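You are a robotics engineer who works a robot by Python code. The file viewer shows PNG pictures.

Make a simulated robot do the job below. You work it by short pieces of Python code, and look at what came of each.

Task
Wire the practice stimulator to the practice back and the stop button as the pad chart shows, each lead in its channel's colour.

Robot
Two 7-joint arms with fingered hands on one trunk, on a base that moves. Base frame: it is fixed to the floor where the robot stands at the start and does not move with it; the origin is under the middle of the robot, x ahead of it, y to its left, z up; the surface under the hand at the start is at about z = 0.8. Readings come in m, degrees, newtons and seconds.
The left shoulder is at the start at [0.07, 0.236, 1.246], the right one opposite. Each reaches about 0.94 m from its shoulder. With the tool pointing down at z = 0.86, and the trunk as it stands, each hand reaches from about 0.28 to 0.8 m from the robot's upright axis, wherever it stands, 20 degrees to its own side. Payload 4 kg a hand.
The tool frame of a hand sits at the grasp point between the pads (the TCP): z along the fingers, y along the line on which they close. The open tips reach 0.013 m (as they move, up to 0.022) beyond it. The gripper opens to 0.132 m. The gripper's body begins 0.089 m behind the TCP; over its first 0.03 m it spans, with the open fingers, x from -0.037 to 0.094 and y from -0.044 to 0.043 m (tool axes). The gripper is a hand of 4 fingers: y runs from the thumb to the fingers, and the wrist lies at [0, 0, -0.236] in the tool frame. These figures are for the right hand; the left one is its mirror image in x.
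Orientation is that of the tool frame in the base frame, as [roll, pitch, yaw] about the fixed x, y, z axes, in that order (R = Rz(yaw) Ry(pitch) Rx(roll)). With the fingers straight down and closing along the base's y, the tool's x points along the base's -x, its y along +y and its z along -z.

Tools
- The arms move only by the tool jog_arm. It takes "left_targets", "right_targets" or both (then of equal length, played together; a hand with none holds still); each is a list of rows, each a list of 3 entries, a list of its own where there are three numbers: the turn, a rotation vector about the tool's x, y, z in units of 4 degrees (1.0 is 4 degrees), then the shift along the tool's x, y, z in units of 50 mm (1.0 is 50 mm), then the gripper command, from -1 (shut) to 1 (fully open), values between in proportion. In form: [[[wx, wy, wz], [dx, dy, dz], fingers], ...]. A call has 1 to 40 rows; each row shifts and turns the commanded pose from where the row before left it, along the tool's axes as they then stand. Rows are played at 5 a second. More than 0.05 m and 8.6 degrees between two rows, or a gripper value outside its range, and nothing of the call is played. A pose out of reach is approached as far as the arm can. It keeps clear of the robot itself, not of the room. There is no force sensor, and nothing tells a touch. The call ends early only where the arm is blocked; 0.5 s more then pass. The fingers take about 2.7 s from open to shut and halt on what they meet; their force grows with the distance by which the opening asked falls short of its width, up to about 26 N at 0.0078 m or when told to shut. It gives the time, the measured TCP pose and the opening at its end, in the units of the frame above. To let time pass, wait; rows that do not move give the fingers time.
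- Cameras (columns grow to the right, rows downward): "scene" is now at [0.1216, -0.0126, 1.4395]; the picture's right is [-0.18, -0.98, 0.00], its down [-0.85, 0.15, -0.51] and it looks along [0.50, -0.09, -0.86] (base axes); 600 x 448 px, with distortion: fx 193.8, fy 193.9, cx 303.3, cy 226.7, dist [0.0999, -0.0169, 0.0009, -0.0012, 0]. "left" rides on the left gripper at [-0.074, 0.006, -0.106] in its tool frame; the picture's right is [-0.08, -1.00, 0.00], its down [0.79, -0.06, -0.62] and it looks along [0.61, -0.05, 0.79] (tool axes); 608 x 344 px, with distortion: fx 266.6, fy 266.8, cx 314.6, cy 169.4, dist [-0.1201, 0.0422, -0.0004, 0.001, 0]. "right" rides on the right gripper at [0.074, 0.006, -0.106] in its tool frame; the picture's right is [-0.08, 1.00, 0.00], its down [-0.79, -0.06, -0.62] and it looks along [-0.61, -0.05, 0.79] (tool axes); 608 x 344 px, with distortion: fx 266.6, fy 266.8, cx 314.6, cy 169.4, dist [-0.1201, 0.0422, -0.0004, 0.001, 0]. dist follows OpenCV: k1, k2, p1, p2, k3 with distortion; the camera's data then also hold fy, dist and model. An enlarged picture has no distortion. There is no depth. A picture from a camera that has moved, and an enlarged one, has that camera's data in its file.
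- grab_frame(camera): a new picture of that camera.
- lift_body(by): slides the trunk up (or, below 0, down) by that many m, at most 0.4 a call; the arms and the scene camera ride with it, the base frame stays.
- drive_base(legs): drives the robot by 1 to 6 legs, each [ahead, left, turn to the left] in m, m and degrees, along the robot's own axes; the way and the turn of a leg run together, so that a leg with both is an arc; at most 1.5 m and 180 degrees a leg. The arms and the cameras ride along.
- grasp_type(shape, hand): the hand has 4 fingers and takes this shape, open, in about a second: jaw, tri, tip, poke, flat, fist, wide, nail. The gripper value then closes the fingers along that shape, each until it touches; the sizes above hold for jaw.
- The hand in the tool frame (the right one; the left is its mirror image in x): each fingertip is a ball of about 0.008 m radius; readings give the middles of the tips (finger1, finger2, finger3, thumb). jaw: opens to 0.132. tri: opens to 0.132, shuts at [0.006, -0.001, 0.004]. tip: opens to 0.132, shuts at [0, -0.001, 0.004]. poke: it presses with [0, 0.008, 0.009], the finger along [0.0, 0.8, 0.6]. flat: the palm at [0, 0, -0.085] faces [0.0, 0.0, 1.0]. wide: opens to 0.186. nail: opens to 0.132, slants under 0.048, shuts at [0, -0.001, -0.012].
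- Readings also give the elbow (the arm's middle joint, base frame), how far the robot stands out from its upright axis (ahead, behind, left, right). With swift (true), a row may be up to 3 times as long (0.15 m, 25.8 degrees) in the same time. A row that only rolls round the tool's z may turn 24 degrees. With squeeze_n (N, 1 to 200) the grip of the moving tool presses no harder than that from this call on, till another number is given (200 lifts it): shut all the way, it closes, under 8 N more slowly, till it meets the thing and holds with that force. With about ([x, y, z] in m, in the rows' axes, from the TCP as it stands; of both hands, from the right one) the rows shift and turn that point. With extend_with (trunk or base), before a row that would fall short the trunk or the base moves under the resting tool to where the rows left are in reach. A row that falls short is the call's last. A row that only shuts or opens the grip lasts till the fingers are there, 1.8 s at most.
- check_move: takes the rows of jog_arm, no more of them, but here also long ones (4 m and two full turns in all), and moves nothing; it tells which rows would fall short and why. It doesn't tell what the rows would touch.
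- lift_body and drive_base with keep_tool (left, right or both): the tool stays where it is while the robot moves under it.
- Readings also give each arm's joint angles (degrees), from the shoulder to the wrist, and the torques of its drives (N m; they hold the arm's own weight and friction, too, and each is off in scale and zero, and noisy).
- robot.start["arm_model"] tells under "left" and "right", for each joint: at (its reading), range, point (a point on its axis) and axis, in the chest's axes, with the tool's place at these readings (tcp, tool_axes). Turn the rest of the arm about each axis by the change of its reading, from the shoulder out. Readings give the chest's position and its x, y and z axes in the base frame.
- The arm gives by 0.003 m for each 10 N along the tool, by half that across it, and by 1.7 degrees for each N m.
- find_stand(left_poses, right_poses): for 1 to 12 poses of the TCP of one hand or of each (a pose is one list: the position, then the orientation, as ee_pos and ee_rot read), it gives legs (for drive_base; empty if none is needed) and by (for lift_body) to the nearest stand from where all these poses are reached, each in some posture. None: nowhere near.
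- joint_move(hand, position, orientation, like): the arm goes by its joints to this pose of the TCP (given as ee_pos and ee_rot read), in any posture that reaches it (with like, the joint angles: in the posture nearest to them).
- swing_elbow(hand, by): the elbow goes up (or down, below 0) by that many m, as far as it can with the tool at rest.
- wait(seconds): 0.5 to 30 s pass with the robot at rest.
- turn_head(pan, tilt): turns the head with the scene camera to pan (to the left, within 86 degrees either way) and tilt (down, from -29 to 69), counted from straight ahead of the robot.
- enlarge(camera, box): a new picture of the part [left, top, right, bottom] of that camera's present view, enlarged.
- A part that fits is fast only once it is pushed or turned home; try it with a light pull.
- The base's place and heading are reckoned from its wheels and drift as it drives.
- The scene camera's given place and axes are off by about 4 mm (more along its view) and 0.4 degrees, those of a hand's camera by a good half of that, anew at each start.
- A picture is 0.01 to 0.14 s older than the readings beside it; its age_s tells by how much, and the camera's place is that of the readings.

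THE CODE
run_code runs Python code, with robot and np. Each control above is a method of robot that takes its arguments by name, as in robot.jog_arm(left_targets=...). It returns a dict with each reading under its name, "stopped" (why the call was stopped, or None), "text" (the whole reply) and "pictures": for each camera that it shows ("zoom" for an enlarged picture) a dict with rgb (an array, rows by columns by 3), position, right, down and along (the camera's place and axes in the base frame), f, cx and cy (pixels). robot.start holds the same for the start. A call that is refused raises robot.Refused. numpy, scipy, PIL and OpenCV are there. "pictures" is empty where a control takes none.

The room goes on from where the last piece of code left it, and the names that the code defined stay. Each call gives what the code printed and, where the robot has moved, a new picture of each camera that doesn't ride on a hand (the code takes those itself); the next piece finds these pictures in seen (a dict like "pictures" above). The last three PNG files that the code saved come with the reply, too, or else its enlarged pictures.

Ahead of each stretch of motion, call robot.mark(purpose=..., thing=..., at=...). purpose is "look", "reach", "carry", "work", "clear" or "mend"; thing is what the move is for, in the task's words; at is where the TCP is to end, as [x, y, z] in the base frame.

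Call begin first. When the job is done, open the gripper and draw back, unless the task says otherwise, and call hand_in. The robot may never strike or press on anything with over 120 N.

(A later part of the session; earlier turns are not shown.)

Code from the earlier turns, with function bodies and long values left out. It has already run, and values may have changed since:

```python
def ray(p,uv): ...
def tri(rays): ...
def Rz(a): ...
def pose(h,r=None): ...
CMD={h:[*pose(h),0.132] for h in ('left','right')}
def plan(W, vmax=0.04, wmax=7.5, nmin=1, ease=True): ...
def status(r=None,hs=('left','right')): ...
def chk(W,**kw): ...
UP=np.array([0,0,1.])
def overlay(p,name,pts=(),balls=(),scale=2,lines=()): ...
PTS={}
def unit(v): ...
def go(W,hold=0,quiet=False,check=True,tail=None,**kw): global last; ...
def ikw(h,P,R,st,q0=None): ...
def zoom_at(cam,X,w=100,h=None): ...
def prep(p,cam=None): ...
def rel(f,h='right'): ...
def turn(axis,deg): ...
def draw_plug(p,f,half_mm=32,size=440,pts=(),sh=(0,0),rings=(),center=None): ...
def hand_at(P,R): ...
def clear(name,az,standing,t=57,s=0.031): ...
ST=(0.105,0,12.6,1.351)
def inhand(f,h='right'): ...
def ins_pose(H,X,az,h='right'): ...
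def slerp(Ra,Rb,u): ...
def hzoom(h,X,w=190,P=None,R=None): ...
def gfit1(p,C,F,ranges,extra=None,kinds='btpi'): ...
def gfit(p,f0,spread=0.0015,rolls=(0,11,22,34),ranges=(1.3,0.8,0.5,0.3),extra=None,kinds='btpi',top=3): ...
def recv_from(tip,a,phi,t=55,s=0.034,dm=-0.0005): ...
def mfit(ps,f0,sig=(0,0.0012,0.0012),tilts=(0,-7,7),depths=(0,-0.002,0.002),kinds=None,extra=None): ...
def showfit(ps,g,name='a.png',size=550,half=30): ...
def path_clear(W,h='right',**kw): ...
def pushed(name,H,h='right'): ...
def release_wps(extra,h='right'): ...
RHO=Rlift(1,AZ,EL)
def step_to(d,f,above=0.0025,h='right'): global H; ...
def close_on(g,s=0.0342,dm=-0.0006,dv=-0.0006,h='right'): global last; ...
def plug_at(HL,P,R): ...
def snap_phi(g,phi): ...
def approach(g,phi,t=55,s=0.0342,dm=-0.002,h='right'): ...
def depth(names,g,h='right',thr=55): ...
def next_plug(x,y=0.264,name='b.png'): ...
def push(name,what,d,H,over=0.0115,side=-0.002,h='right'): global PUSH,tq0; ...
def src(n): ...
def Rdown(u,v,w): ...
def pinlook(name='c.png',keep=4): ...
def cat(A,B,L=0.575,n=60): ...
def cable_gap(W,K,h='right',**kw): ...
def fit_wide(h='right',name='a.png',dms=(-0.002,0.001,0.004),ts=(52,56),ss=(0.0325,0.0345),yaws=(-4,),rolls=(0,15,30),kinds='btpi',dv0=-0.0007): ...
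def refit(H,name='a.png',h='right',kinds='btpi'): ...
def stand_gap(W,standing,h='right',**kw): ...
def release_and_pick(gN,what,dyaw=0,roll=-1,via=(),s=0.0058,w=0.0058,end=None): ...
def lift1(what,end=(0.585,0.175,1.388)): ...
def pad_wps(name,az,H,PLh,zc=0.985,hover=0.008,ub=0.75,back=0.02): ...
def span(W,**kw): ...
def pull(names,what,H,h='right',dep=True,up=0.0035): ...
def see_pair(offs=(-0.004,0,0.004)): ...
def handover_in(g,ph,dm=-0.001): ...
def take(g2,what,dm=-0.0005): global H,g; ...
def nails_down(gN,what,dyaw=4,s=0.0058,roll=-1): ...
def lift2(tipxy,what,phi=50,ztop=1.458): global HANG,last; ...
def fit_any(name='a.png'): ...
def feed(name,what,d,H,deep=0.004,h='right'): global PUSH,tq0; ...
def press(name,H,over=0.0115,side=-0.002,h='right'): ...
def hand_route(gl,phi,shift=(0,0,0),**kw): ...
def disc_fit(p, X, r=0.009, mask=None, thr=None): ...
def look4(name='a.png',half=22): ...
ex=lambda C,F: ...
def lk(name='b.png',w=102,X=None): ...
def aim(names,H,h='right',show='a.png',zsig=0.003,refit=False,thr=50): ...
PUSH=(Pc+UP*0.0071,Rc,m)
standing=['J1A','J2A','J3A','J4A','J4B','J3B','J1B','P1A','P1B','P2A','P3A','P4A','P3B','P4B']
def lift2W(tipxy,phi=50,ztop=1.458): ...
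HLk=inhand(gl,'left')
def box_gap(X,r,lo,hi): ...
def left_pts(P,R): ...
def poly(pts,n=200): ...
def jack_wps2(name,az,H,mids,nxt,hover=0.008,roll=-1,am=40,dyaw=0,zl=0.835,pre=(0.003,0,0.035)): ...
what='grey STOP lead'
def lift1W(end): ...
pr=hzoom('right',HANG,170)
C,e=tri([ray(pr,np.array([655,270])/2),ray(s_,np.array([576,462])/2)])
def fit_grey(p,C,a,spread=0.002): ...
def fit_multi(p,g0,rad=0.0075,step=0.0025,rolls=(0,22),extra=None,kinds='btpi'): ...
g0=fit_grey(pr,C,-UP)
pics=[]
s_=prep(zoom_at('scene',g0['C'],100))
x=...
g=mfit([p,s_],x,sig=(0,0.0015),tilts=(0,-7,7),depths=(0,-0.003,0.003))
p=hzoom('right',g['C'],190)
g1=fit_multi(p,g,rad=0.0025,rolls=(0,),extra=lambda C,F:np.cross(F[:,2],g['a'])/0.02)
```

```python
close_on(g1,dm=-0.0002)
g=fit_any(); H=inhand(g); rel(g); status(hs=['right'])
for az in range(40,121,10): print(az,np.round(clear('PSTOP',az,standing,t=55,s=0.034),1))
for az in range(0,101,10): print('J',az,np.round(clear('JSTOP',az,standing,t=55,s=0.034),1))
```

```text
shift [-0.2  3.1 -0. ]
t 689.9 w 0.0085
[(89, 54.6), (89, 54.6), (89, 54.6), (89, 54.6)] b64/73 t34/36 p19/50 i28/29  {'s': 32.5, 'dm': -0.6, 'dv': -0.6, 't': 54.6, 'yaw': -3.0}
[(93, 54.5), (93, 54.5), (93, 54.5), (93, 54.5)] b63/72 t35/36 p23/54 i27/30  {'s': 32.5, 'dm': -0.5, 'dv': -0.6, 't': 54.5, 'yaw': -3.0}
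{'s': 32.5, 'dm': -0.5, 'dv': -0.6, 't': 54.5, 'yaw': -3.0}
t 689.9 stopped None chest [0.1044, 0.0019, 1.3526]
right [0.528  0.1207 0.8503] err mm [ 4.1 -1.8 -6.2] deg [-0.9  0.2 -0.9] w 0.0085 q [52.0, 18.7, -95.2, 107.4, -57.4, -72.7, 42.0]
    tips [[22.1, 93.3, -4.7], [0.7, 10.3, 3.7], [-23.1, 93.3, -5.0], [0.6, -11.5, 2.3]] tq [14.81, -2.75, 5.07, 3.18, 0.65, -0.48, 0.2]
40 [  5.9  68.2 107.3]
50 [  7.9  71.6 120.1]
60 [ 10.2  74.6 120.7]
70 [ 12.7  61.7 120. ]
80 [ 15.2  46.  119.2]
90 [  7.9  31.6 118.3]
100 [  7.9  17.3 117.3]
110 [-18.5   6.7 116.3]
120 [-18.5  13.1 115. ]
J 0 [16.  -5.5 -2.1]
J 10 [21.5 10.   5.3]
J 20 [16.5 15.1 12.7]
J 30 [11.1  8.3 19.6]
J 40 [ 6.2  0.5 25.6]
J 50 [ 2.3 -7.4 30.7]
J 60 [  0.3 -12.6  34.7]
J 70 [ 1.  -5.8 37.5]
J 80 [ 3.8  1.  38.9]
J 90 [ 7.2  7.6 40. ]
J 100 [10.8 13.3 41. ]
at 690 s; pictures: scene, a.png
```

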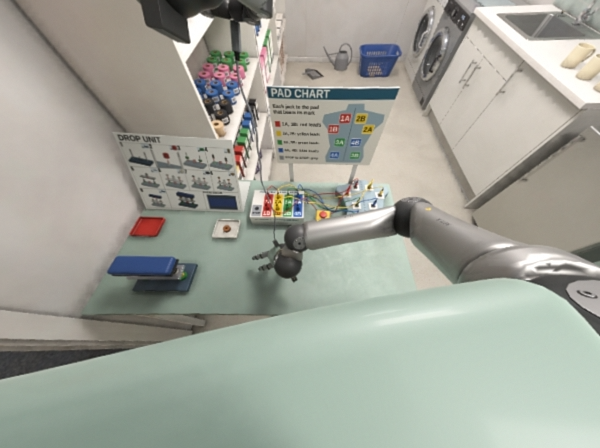

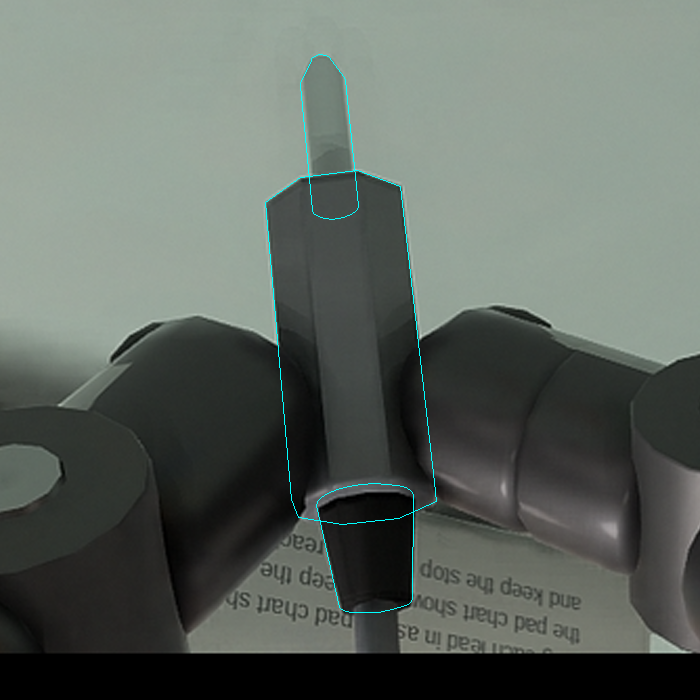

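```python
PLh=np.array([0.63,0.13,1.29])
PP,RP=ins_pose(H,PTS['PSTOP']+UP*0.012,80); Pc,Rc,_=CMD['right']; Pl,Rl,_=CMD['left']
W={'right':[(np.array([0.545,0.085,0.895]),slerp(Rc,RP,0.2),0),(np.array([0.615,-0.035,0.915]),slerp(Rc,RP,0.9),0),(PP+[-0.006,0,0.02],RP,0),(PP,RP,0)],
   'left':[(Pl+0.25*(PLh-Pl),RHO,0),(Pl+0.8*(PLh-Pl),RHO,0),(Pl+0.98*(PLh-Pl),RHO,0),(PLh,RHO,0)]}
kw2=dict(vmax=0.03); path_clear(W,**kw2); stand_gap(W,standing,**kw2); span(W,**kw2); chk(W,**kw2)
pp,rr=plan(W,**kw2)[1]['right']
print('box',[box_gap(*hand_at(P,R),(0.645,-0.075,0.8),(0.73,-0.02,0.852))[0] for P,R in zip(pp,rr)])
print('stim',[box_gap(*hand_at(P,R),(0.668,0.03,0.8),(0.812,0.263,0.861))[0] for P,R in zip(pp,rr)])
# would the hand-over be in reach there?
fl=plug_at(HLk,PLh,RHO)
for phi in (20,40,60):
    Pr,Rr,m_=recv_from(fl['tip'],fl['a'],phi,55.5,0.0345,0); print(phi,Pr.round(3),ikw('right',Pr,Rr,ST,np.array([14.2,26.6,-69.1,107.5,68.1,11.3,128.6])))
print({k:[j['range'] for j in robot.start['arm_model'][k]['joints']] if 'joints' in robot.start['arm_model'][k] else list(robot.start['arm_model'][k].keys()) for k in ['right']})
```

```text
max x 0.673 min z 0.838 hands gap 204 rows 11
gap to standing plugs and their cable bows [165, 157, 147, 138, 134, 131, 113, 91, 62, 49, 47]
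span [0.535 0.496 0.468 0.447 0.417 0.408]
11 rows: every row is in reach
left fingertips at the last pose, as now bent (base frame): [[0.656, 0.21, 1.308], [0.621, 0.14, 1.295], [0.632, 0.213, 1.269], [0.617, 0.125, 1.296]]
right fingertips at the last pose, as now bent (base frame): [[0.627, 0.037, 0.875], [0.664, -0.042, 0.877], [0.664, 0.042, 0.901], [0.667, -0.064, 0.877]]
box [np.float64(141.1), np.float64(133.1), np.float64(117.9), np.float64(98.1), np.float64(80.3), np.float64(68.4), np.float64(61.0), np.float64(53.6), np.float64(44.0), np.float64(32.0), np.float64(19.6)]
stim [np.float64(119.2), np.float64(112.5), np.float64(105.1), np.float64(97.2), np.float64(90.9), np.float64(89.3), np.float64(84.0), np.float64(79.0), np.float64(61.0), np.float64(44.0), np.float64(34.4)]
20 [0.609 0.131 1.264] (array([  6.1601,  -0.4521, -60.3802, 117.9826,  55.8013,   6.1172,  83.7673]), np.float64(6.460890166737994e-13))
40 [0.609 0.131 1.264] (array([ 10.2762,  11.35  , -60.9235, 120.1676,  49.9019,   4.6385, 109.3622]), np.float64(1.6876215221739423e-13))
60 [0.61  0.13  1.264] (array([ 12.3083,  18.425 , -58.7684, 118.2786,  42.3573,  10.626 , 132.618 ]), np.float64(2.6581778774007767e-13))
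{'right': ['at', 'range', 'point', 'axis', 'slides', 'tcp', 'tool_axes']}
at 690 s; pictures: scene
```

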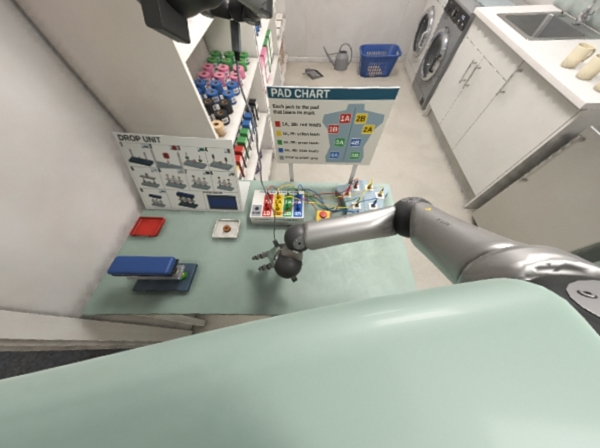

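```python
robot.mark(purpose='carry',thing='grey STOP lead to the stop button jack',at=PP.tolist())
go(W,quiet=True,**kw2); status(hs=['right']); pinlook()
g=refit(H,name='d.png'); H=inhand(g)
NB=['PSTOP']; Xj,d,f=aim(NB,H)
```

```text
t 693.3 stopped None chest [0.105, 0.0006, 1.3524]
right [ 0.6637 -0.0516  0.8807] err mm [ 2.8 -2.5 -3.9] deg [-0.8  0.3 -0.7] w 0.0085 q [44.8, 46.9, -74.5, 112.9, -46.4, -60.9, 35.3]
    tips [[23.3, 78.2, 3.7], [0.7, 10.3, 3.7], [-22.8, 77.9, 2.4], [0.6, -11.5, 2.3]] tq [14.18, 2.16, 5.56, 2.8, 0.93, -0.17, 0.21]
left tips [[0.1, 6.2, -10.4], [-0.2, -8.8, -12.2]]
104 b59/71 t33/37 p37/53 i28/31  {'s': 32.8, 'dm': -0.9, 'dv': -0.7, 't': 54.8, 'yaw': -3.3}
PSTOP 88 [0.6 0.6 0. ]; 
 offset mm [0.6 0.6 0. ] +- [4.  0.6 3. ] yaw 0.0 rms 0.0
tip->ring mm [-2.6  3.6 -7.7] tilt 1.0
at 693 s; pictures: scene, d.png, b.png, a.png
```

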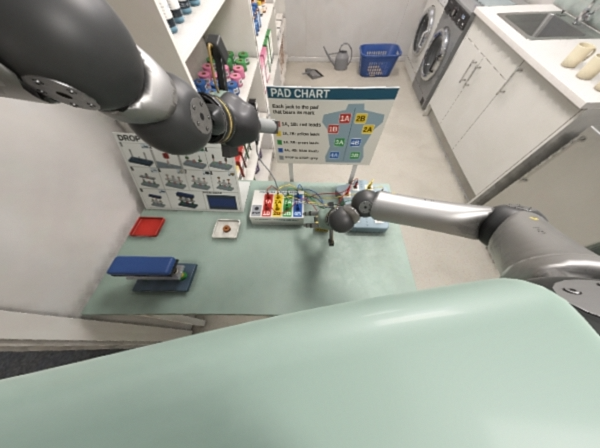

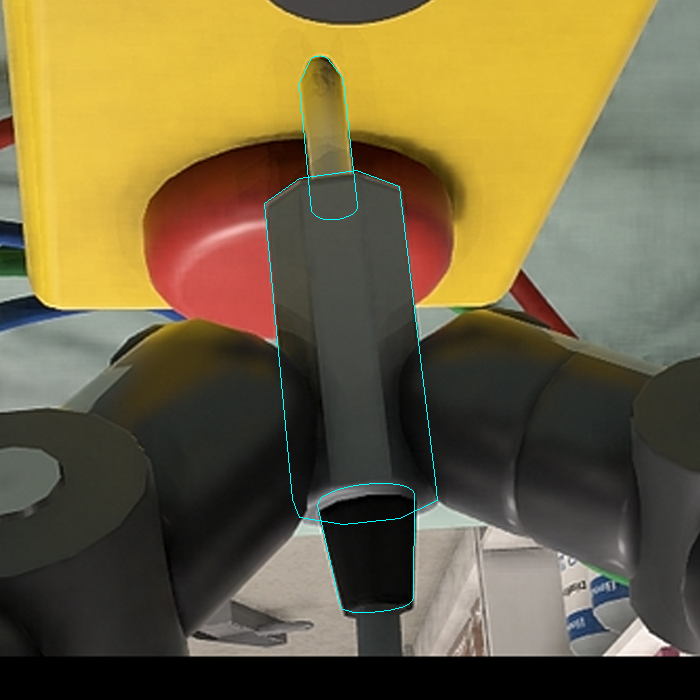

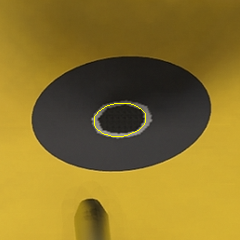

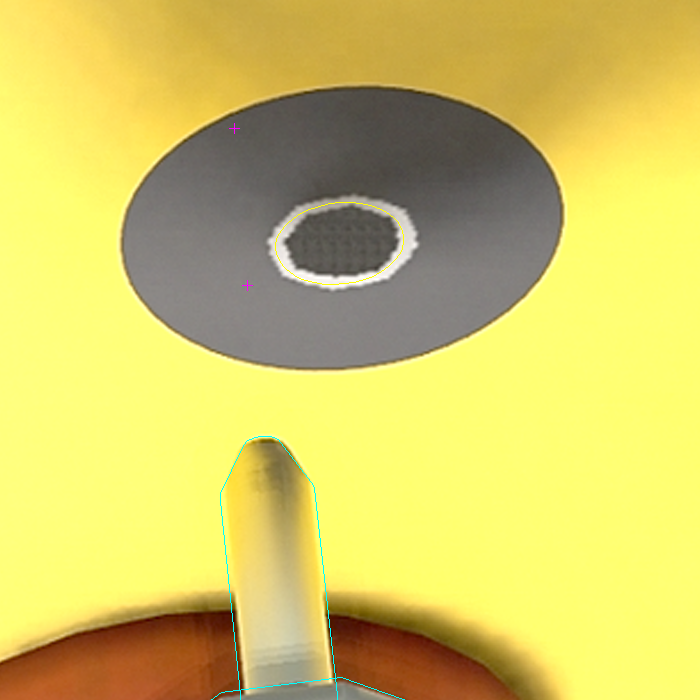

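```python
Xj0=Xj.copy(); step_to(Xj-f['tip']+np.array([0.0004,0,0]),f,above=0.0025)
g=refit(H,name='d.png'); H=inhand(g); Xj,d,f=aim(NB,H)
p=hzoom('right',Xj+UP*0.004,102); q=dict(p,rgb=(np.clip((p['rgb']/255.-0.05)*3.2,0,1)*255).astype(np.uint8)); refl=f['tip'].copy(); refl[2]=2*Xj[2]-refl[2]
draw_plug(q,None,half_mm=14,size=700,pts=[refl,np.r_[f['tip'][:2],Xj[2]]],center=Xj+UP*0.005).save('b.png')
print(disc_fit(p,Xj))
pl=hzoom('left',Xj+UP*0.01,102); overlay(pl,'c.png',pts=[Xj,f['tip']])
```

```text
95 b67/75 t36/36 p23/52 i28/29  {'s': 32.5, 'dm': -1.0, 'dv': -0.7, 't': 53.5, 'yaw': -3.2}
PSTOP 88 [1.5 0.3 0. ]; 
 offset mm [ 1.5  0.3 -0. ] +- [4.3 0.5 3. ] yaw 0.0 rms 0.0
tip->ring mm [ 2.3  0.6 -4.1] tilt 1.8
(array([ 0.6649, -0.0482,  0.8366]), np.float64(0.009079441909282523), 67)
at 694 s; pictures: scene, a.png, b.png, c.png
```

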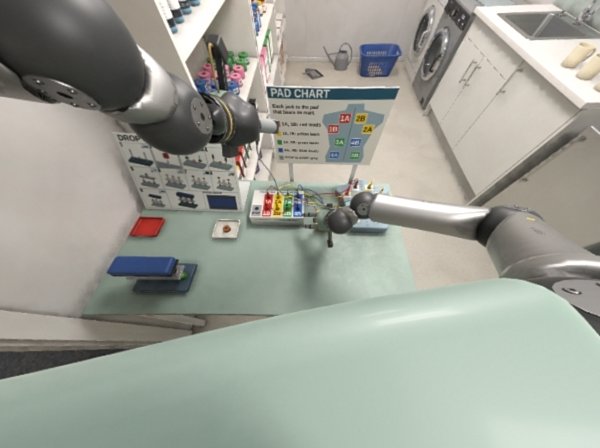

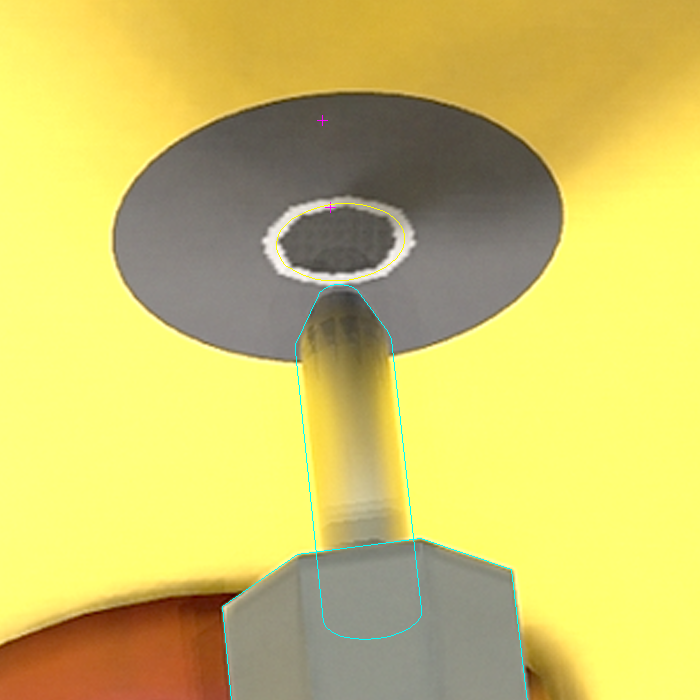

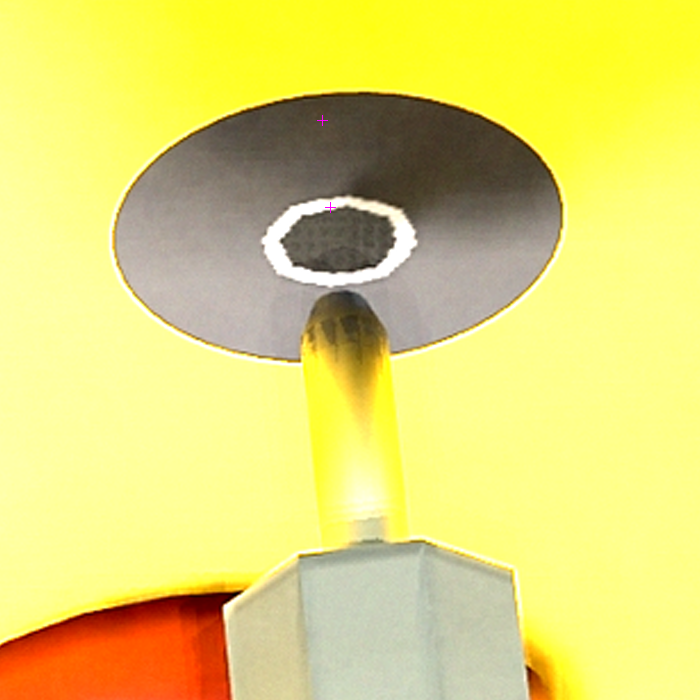

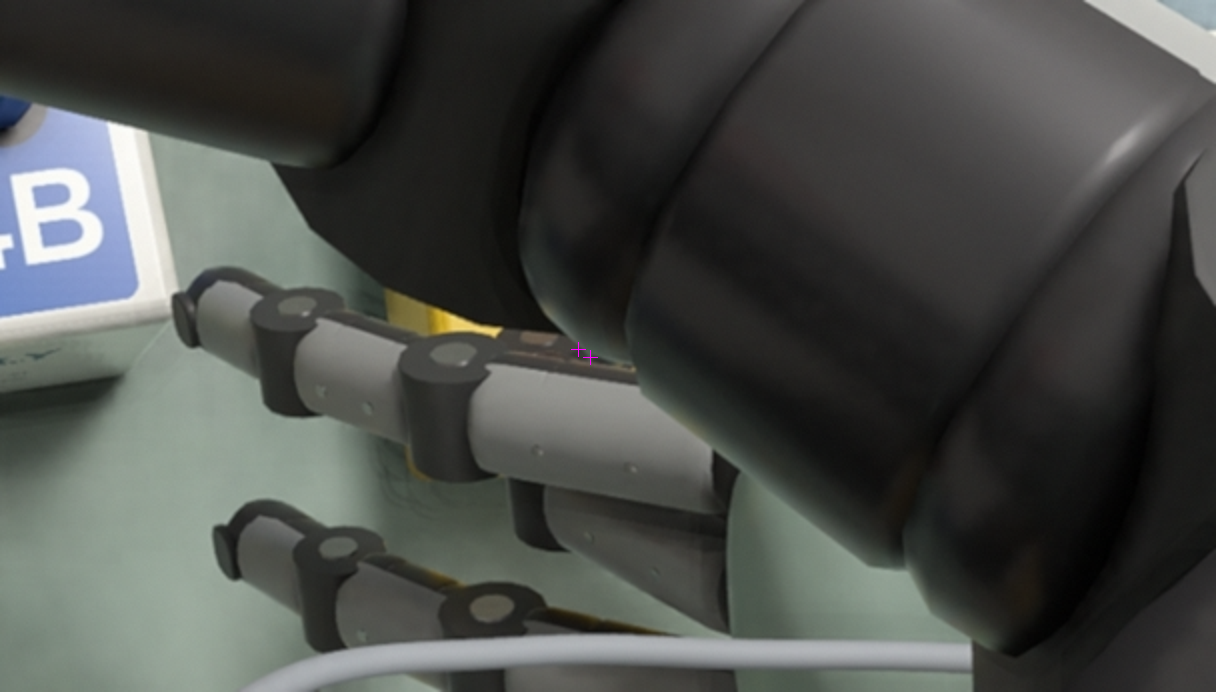

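```python
what='grey STOP lead into the stop button jack'
g=feed('PSTOP',what,np.array([0.0010,0.0004,-0.0033]),H)
```

```text
t 695.2 err [ 2.3 -2.  -2.4] force [ 0.4  1.  -2.4] w 0.0086
78 b63/74 t37/37 p0/0 i30/30  [-0.042 -0.036 -0.998] {'s': 32.3, 'dm': -0.8, 'dv': -0.7, 't': 52.1, 'yaw': -3.9}
at 695 s; pictures: scene, a.png, c.png
```

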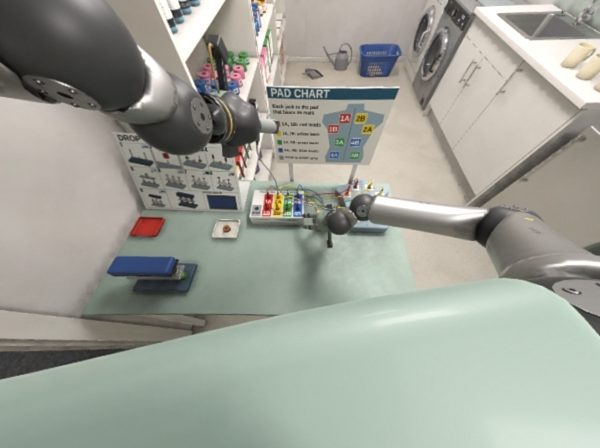

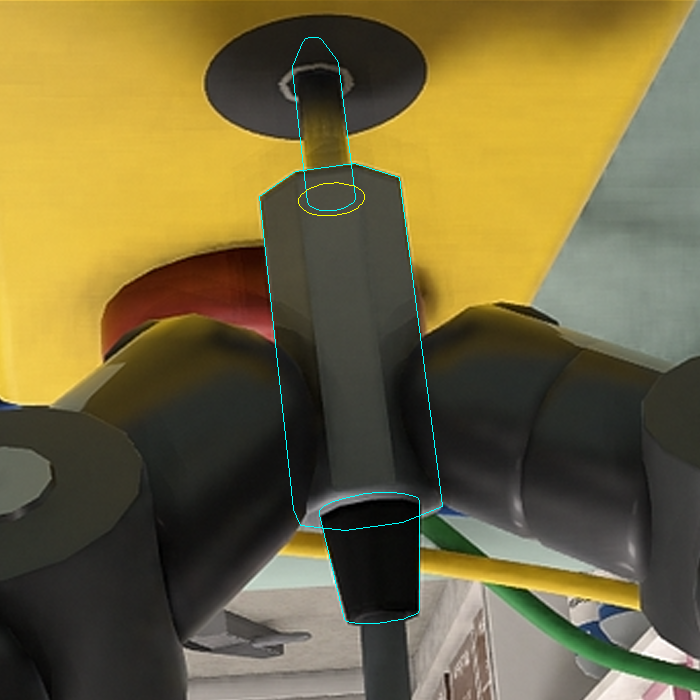

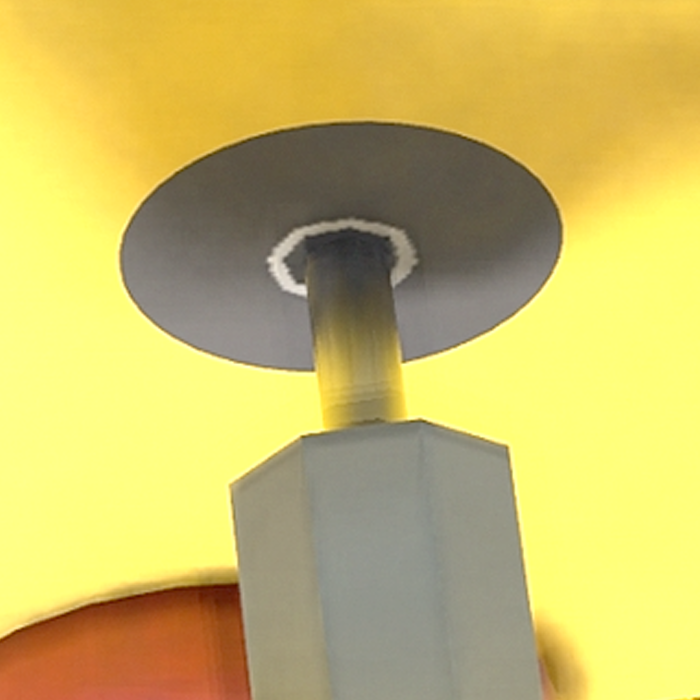

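```python
H=inhand(g); g=press('PSTOP',H,over=0.0105,side=-0.001); p=lk('c.png',w=130,X=PTS['PSTOP']+UP*0.006); status(hs=['right'])
```

```text
t 696.7 err [ 3.2 -3.4  5.6] force [  2.6   5.6 -20.2] w 0.0095
76 b61/74 t38/39 p0/0 i37/41  [-0.054 -0.04  -0.998] {'s': 30.7, 'dm': -0.8, 'dv': -0.9, 't': 50.9, 'yaw': -4.2}
t 696.7 stopped None chest [0.1018, 0.0006, 1.3517]
right [ 0.662  -0.0487  0.8572] err mm [ 3.2 -3.4  5.6] deg [-0.5 -0.2 -0.9] w 0.0095 q [44.4, 46.4, -79.5, 109.9, -34.8, -60.6, 28.0]
    tips [[23.3, 78.2, 3.7], [-0.6, 10.7, 4.2], [-22.8, 77.9, 2.4], [1.0, -11.1, 2.8]] tq [7.12, 1.93, -0.11, -0.21, -0.51, 1.97, 0.15]
at 698 s; pictures: scene, a.png, c.png
```

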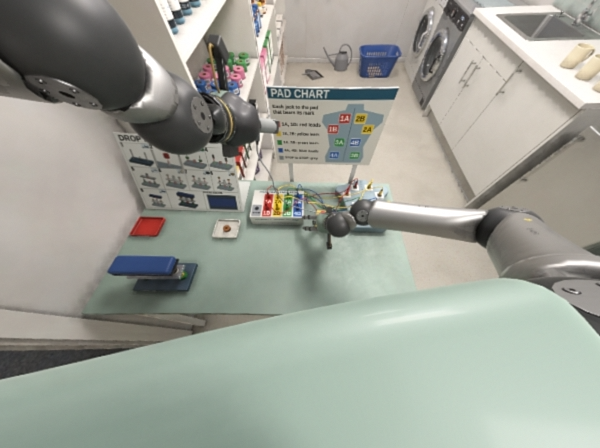

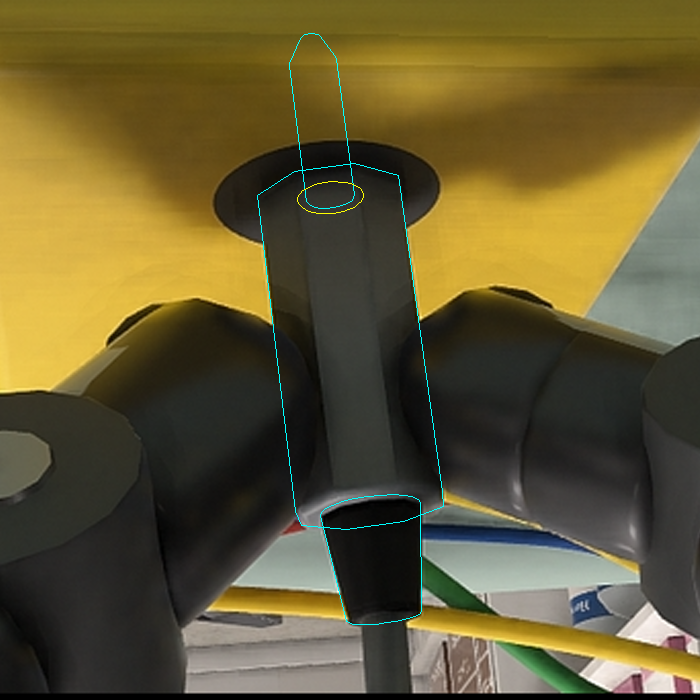

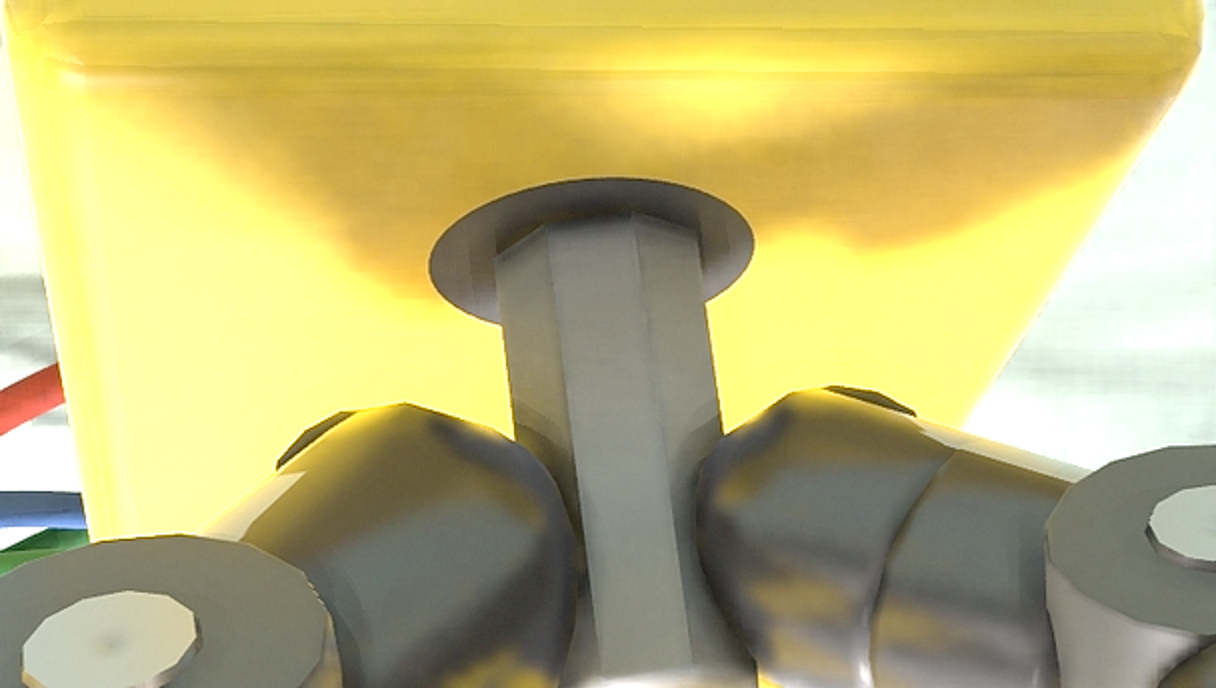

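```python
def pull(names,what,H,h='right',dep=True,up=0.0035):
    P0,Rc,m=PUSH; w=P0-UP*(0.014-up)
    robot.mark(purpose='work',thing='light pull on the '+what,at=w.tolist())
    go({h:[(w,Rc,0)]},vmax=0.006,ease=False,quiet=True,tol=0.03); g=pushed(names[0],H,h)
    if dep: depth(names,g,h)
    return g
H=inhand(g); g=pull(NB,what,H,dep=False,up=0.002)
ps=prep(zoom_at('scene',np.array([0.63,0.02,1.05]),200)); overlay(ps,'b.png')
pl=hzoom('left',np.array([0.62,0.0,0.95]),400); overlay(pl,'c.png')
```

```text
t 698.5 err [ 2.6 -3.  -5.2] force [1.4 0.8 3.3] w 0.0093
73 b64/73 t35/37 p0/0 i33/35  [-0.052 -0.033 -0.998] {'s': 32.2, 'dm': -1.0, 'dv': -0.8, 't': 51.8, 'yaw': -3.7}
at 699 s; pictures: scene, a.png, b.png, c.png
```

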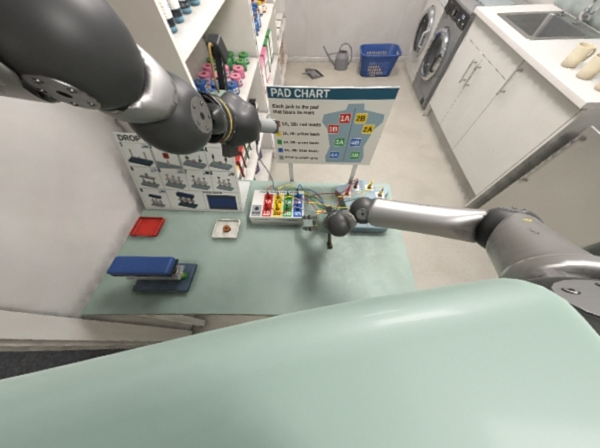

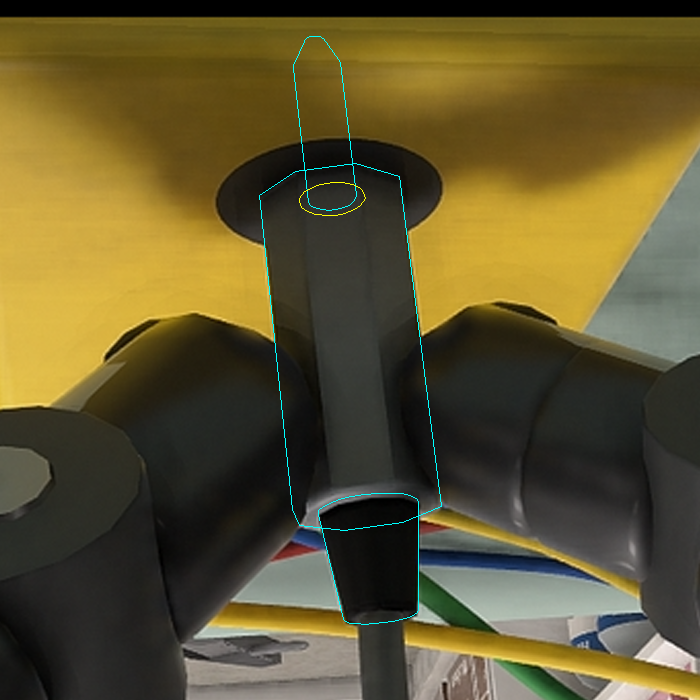

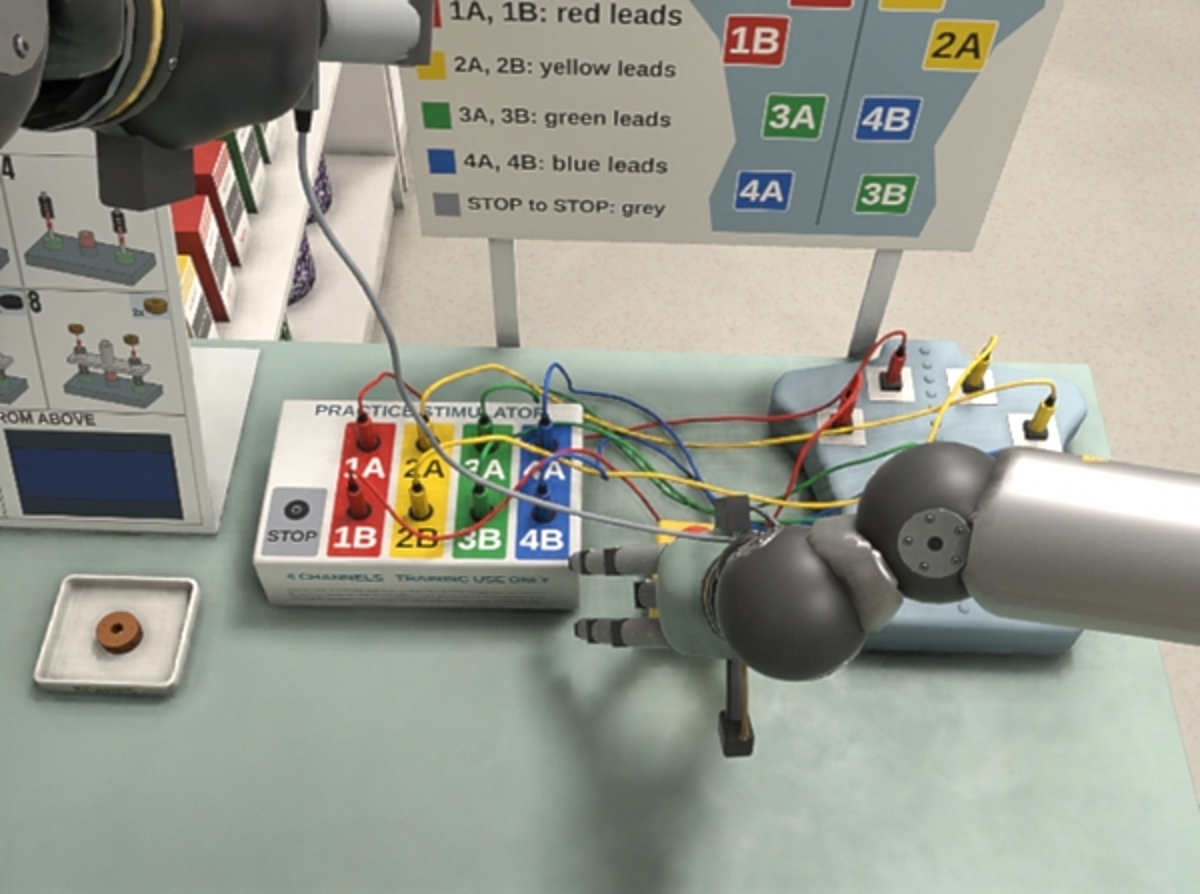

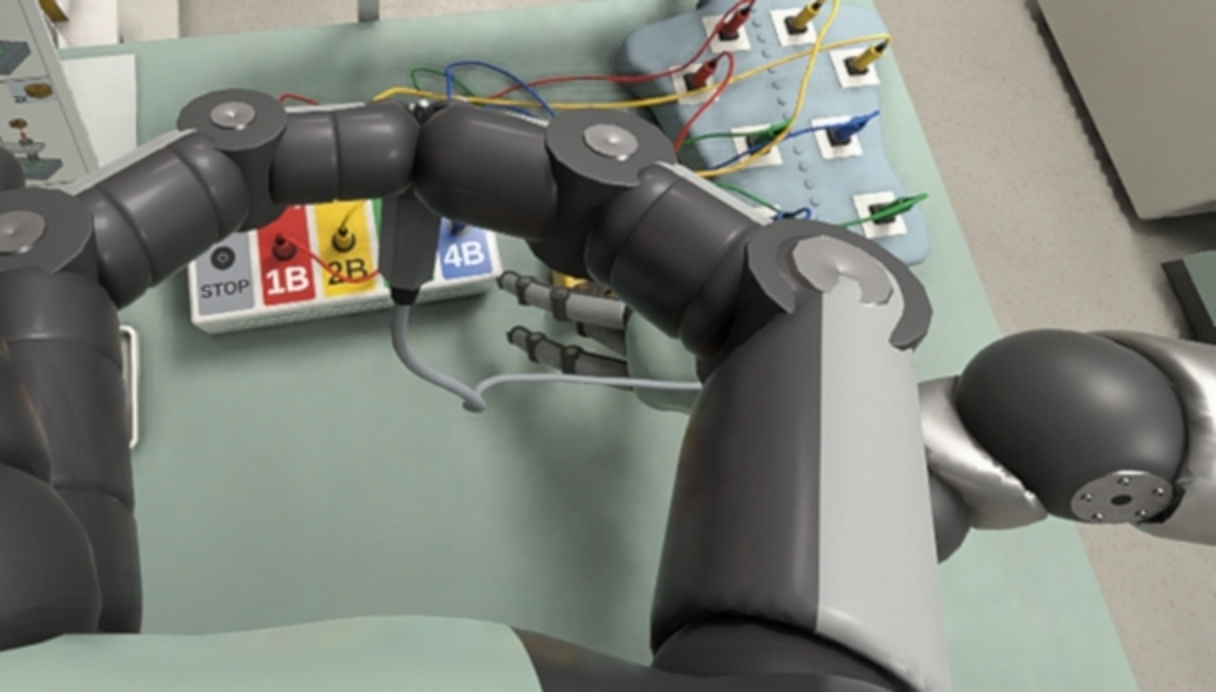

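```python
P,R=pose('right'); Xb=P+R@np.array([-0.05,-0.01,-0.118]); print(Xb)
ps3=prep(zoom_at('scene',Xb,50)); overlay(ps3,'a.png',pts=[Xb])
pf=hzoom('right',P,600); overlay(pf,'b.png')
# triangulate the cable
Lp=poly([(402,305),(402,345),(430,378),(470,400),(482,388),(520,377),(600,381),(700,386)])/2
Sp=poly([(302,135),(308,190),(345,255),(385,320),(400,385),(430,440),(500,492),(600,520),(730,540)])/2
GK=[]
for s in Sp[::12]:
    r1=ray(ps,s); best=min(((tri([r1,ray(pl,u)])) for u in Lp),key=lambda x:np.sum(x[1])); GK.append(best[0]); print(best[0].round(3),round(np.sum(best[1])*1000,1),((R.T@(best[0]-P))*1000).round())
```

```text
[ 0.639  -0.0672  0.9839]
[0.586 0.132 1.268] 0.0 [-191.  206. -355.]
[0.595 0.136 1.244] 2.5 [-185.  208. -331.]
[0.597 0.135 1.225] 2.2 [-175.  206. -314.]
[0.605 0.133 1.2  ] 0.0 [-168.  201. -289.]
[0.584 0.12  1.202] 0.1 [-151.  192. -304.]
[0.584 0.114 1.183] 0.1 [-139.  186. -290.]
[0.585 0.113 1.16 ] 0.2 [-126.  184. -270.]
[0.587 0.113 1.133] 0.0 [-113.  182. -246.]
[0.586 0.107 1.109] 0.2 [ -98.  175. -228.]
[0.588 0.098 1.084] 0.3 [ -84.  165. -208.]
[0.594 0.084 1.058] 0.3 [ -72.  149. -184.]
[0.595 0.066 1.043] 0.1 [ -62.  131. -174.]
[0.592 0.046 1.037] 0.2 [ -55.  111. -173.]
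[0.588 0.025 1.037] 0.1 [ -49.   92. -178.]
[0.583 0.004 1.039] 0.0 [ -44.   72. -185.]
[ 0.58  -0.017  1.04 ] 0.1 [ -40.   52. -190.]
[ 0.583 -0.032  1.025] 14.2 [ -32.   35. -178.]
at 699 s; pictures: a.png, b.png
```

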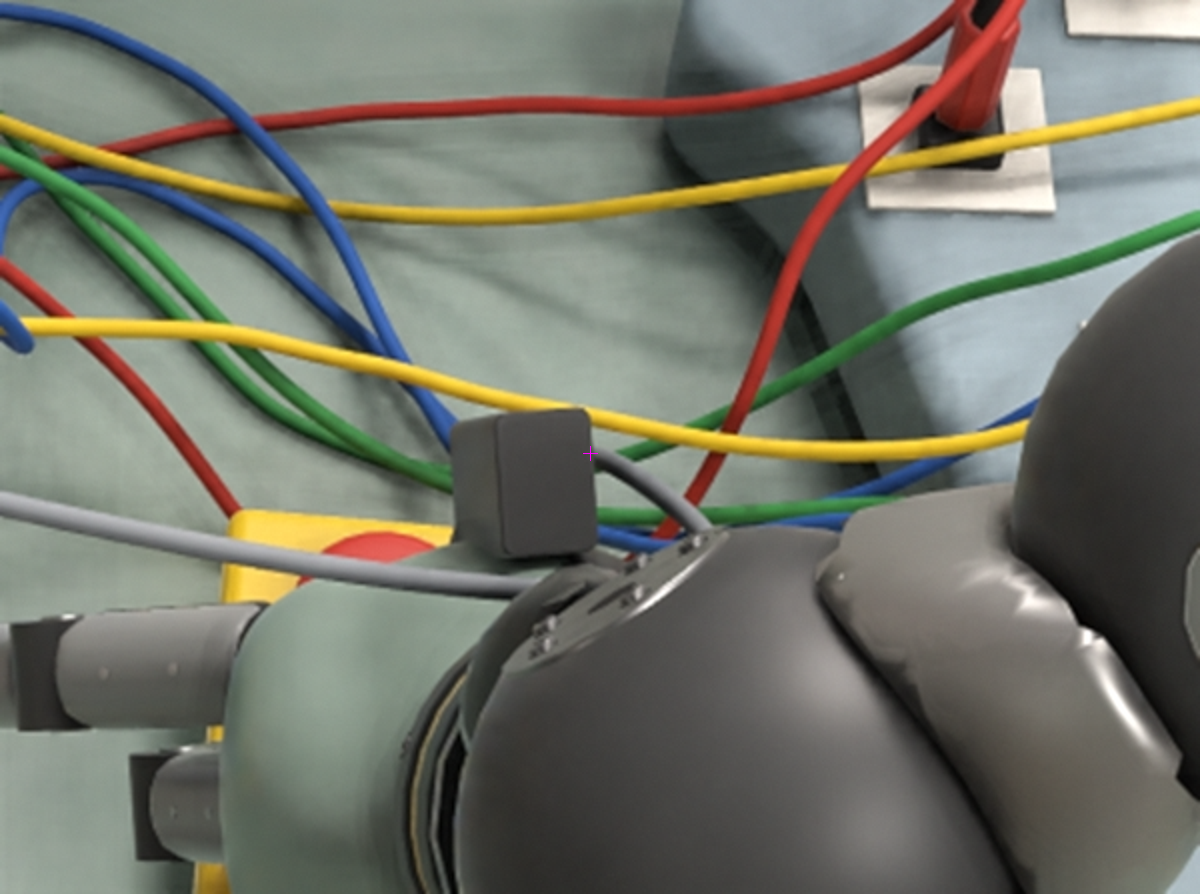

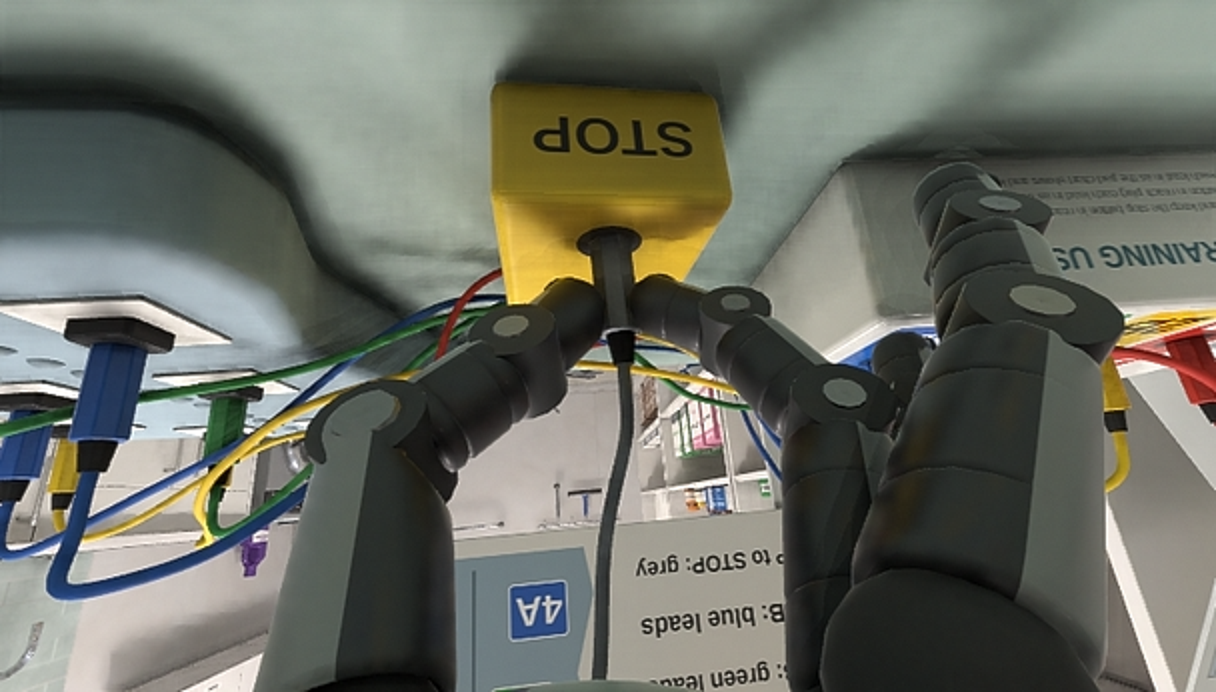

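```python
P0,Rc,m=PUSH; print(m)
E=P0-m*0.135; E[2]=0.925; M=P0-m*0.085; M[2]=0.917
W={'right':release_wps([(M,Rc,0.024),(E,Rc,0.024)])}
chk(W,vmax=0.02)
robot.mark(purpose='clear',thing='grey STOP lead at the stop button',at=E.tolist())
go(W,vmax=0.02,quiet=True); status(hs=['right'])
standing.append('PSTOP')
ps=prep(zoom_at('scene',np.array([0.63,0.02,1.02]),220)); overlay(ps,'b.png'); pinlook()
pl=hzoom('left',np.array([0.62,0.0,0.95]),400); overlay(pl,'a.png')
```

```text
[ 0.9906  0.1369 -0.    ]
12 rows: every row is in reach
right fingertips at the last pose, as now bent (base frame): [[0.5, 0.01, 0.908], [0.529, -0.054, 0.919], [0.536, 0.015, 0.935], [0.532, -0.076, 0.919]]
t 701.9 stopped None chest [0.105, 0.002, 1.3486]
right [ 0.5278 -0.0643  0.9221] err mm [ 1.8 -0.7 -2.9] deg [-0.6  0.3 -0.6] w 0.0244 q [84.8, 24.0, -126.7, 135.6, -84.2, -63.0, 125.3]
    tips [[23.6, 98.0, -8.1], [0.4, 20.0, 5.1], [-22.7, 99.3, -9.9], [1.0, -21.9, 3.0]] tq [14.74, -1.15, 3.49, 1.51, -0.36, -0.49, 0.2]
left tips [[0.1, 6.2, -10.4], [-0.2, -8.8, -12.2]]
at 702 s; pictures: scene, b.png, c.png, a.png
```

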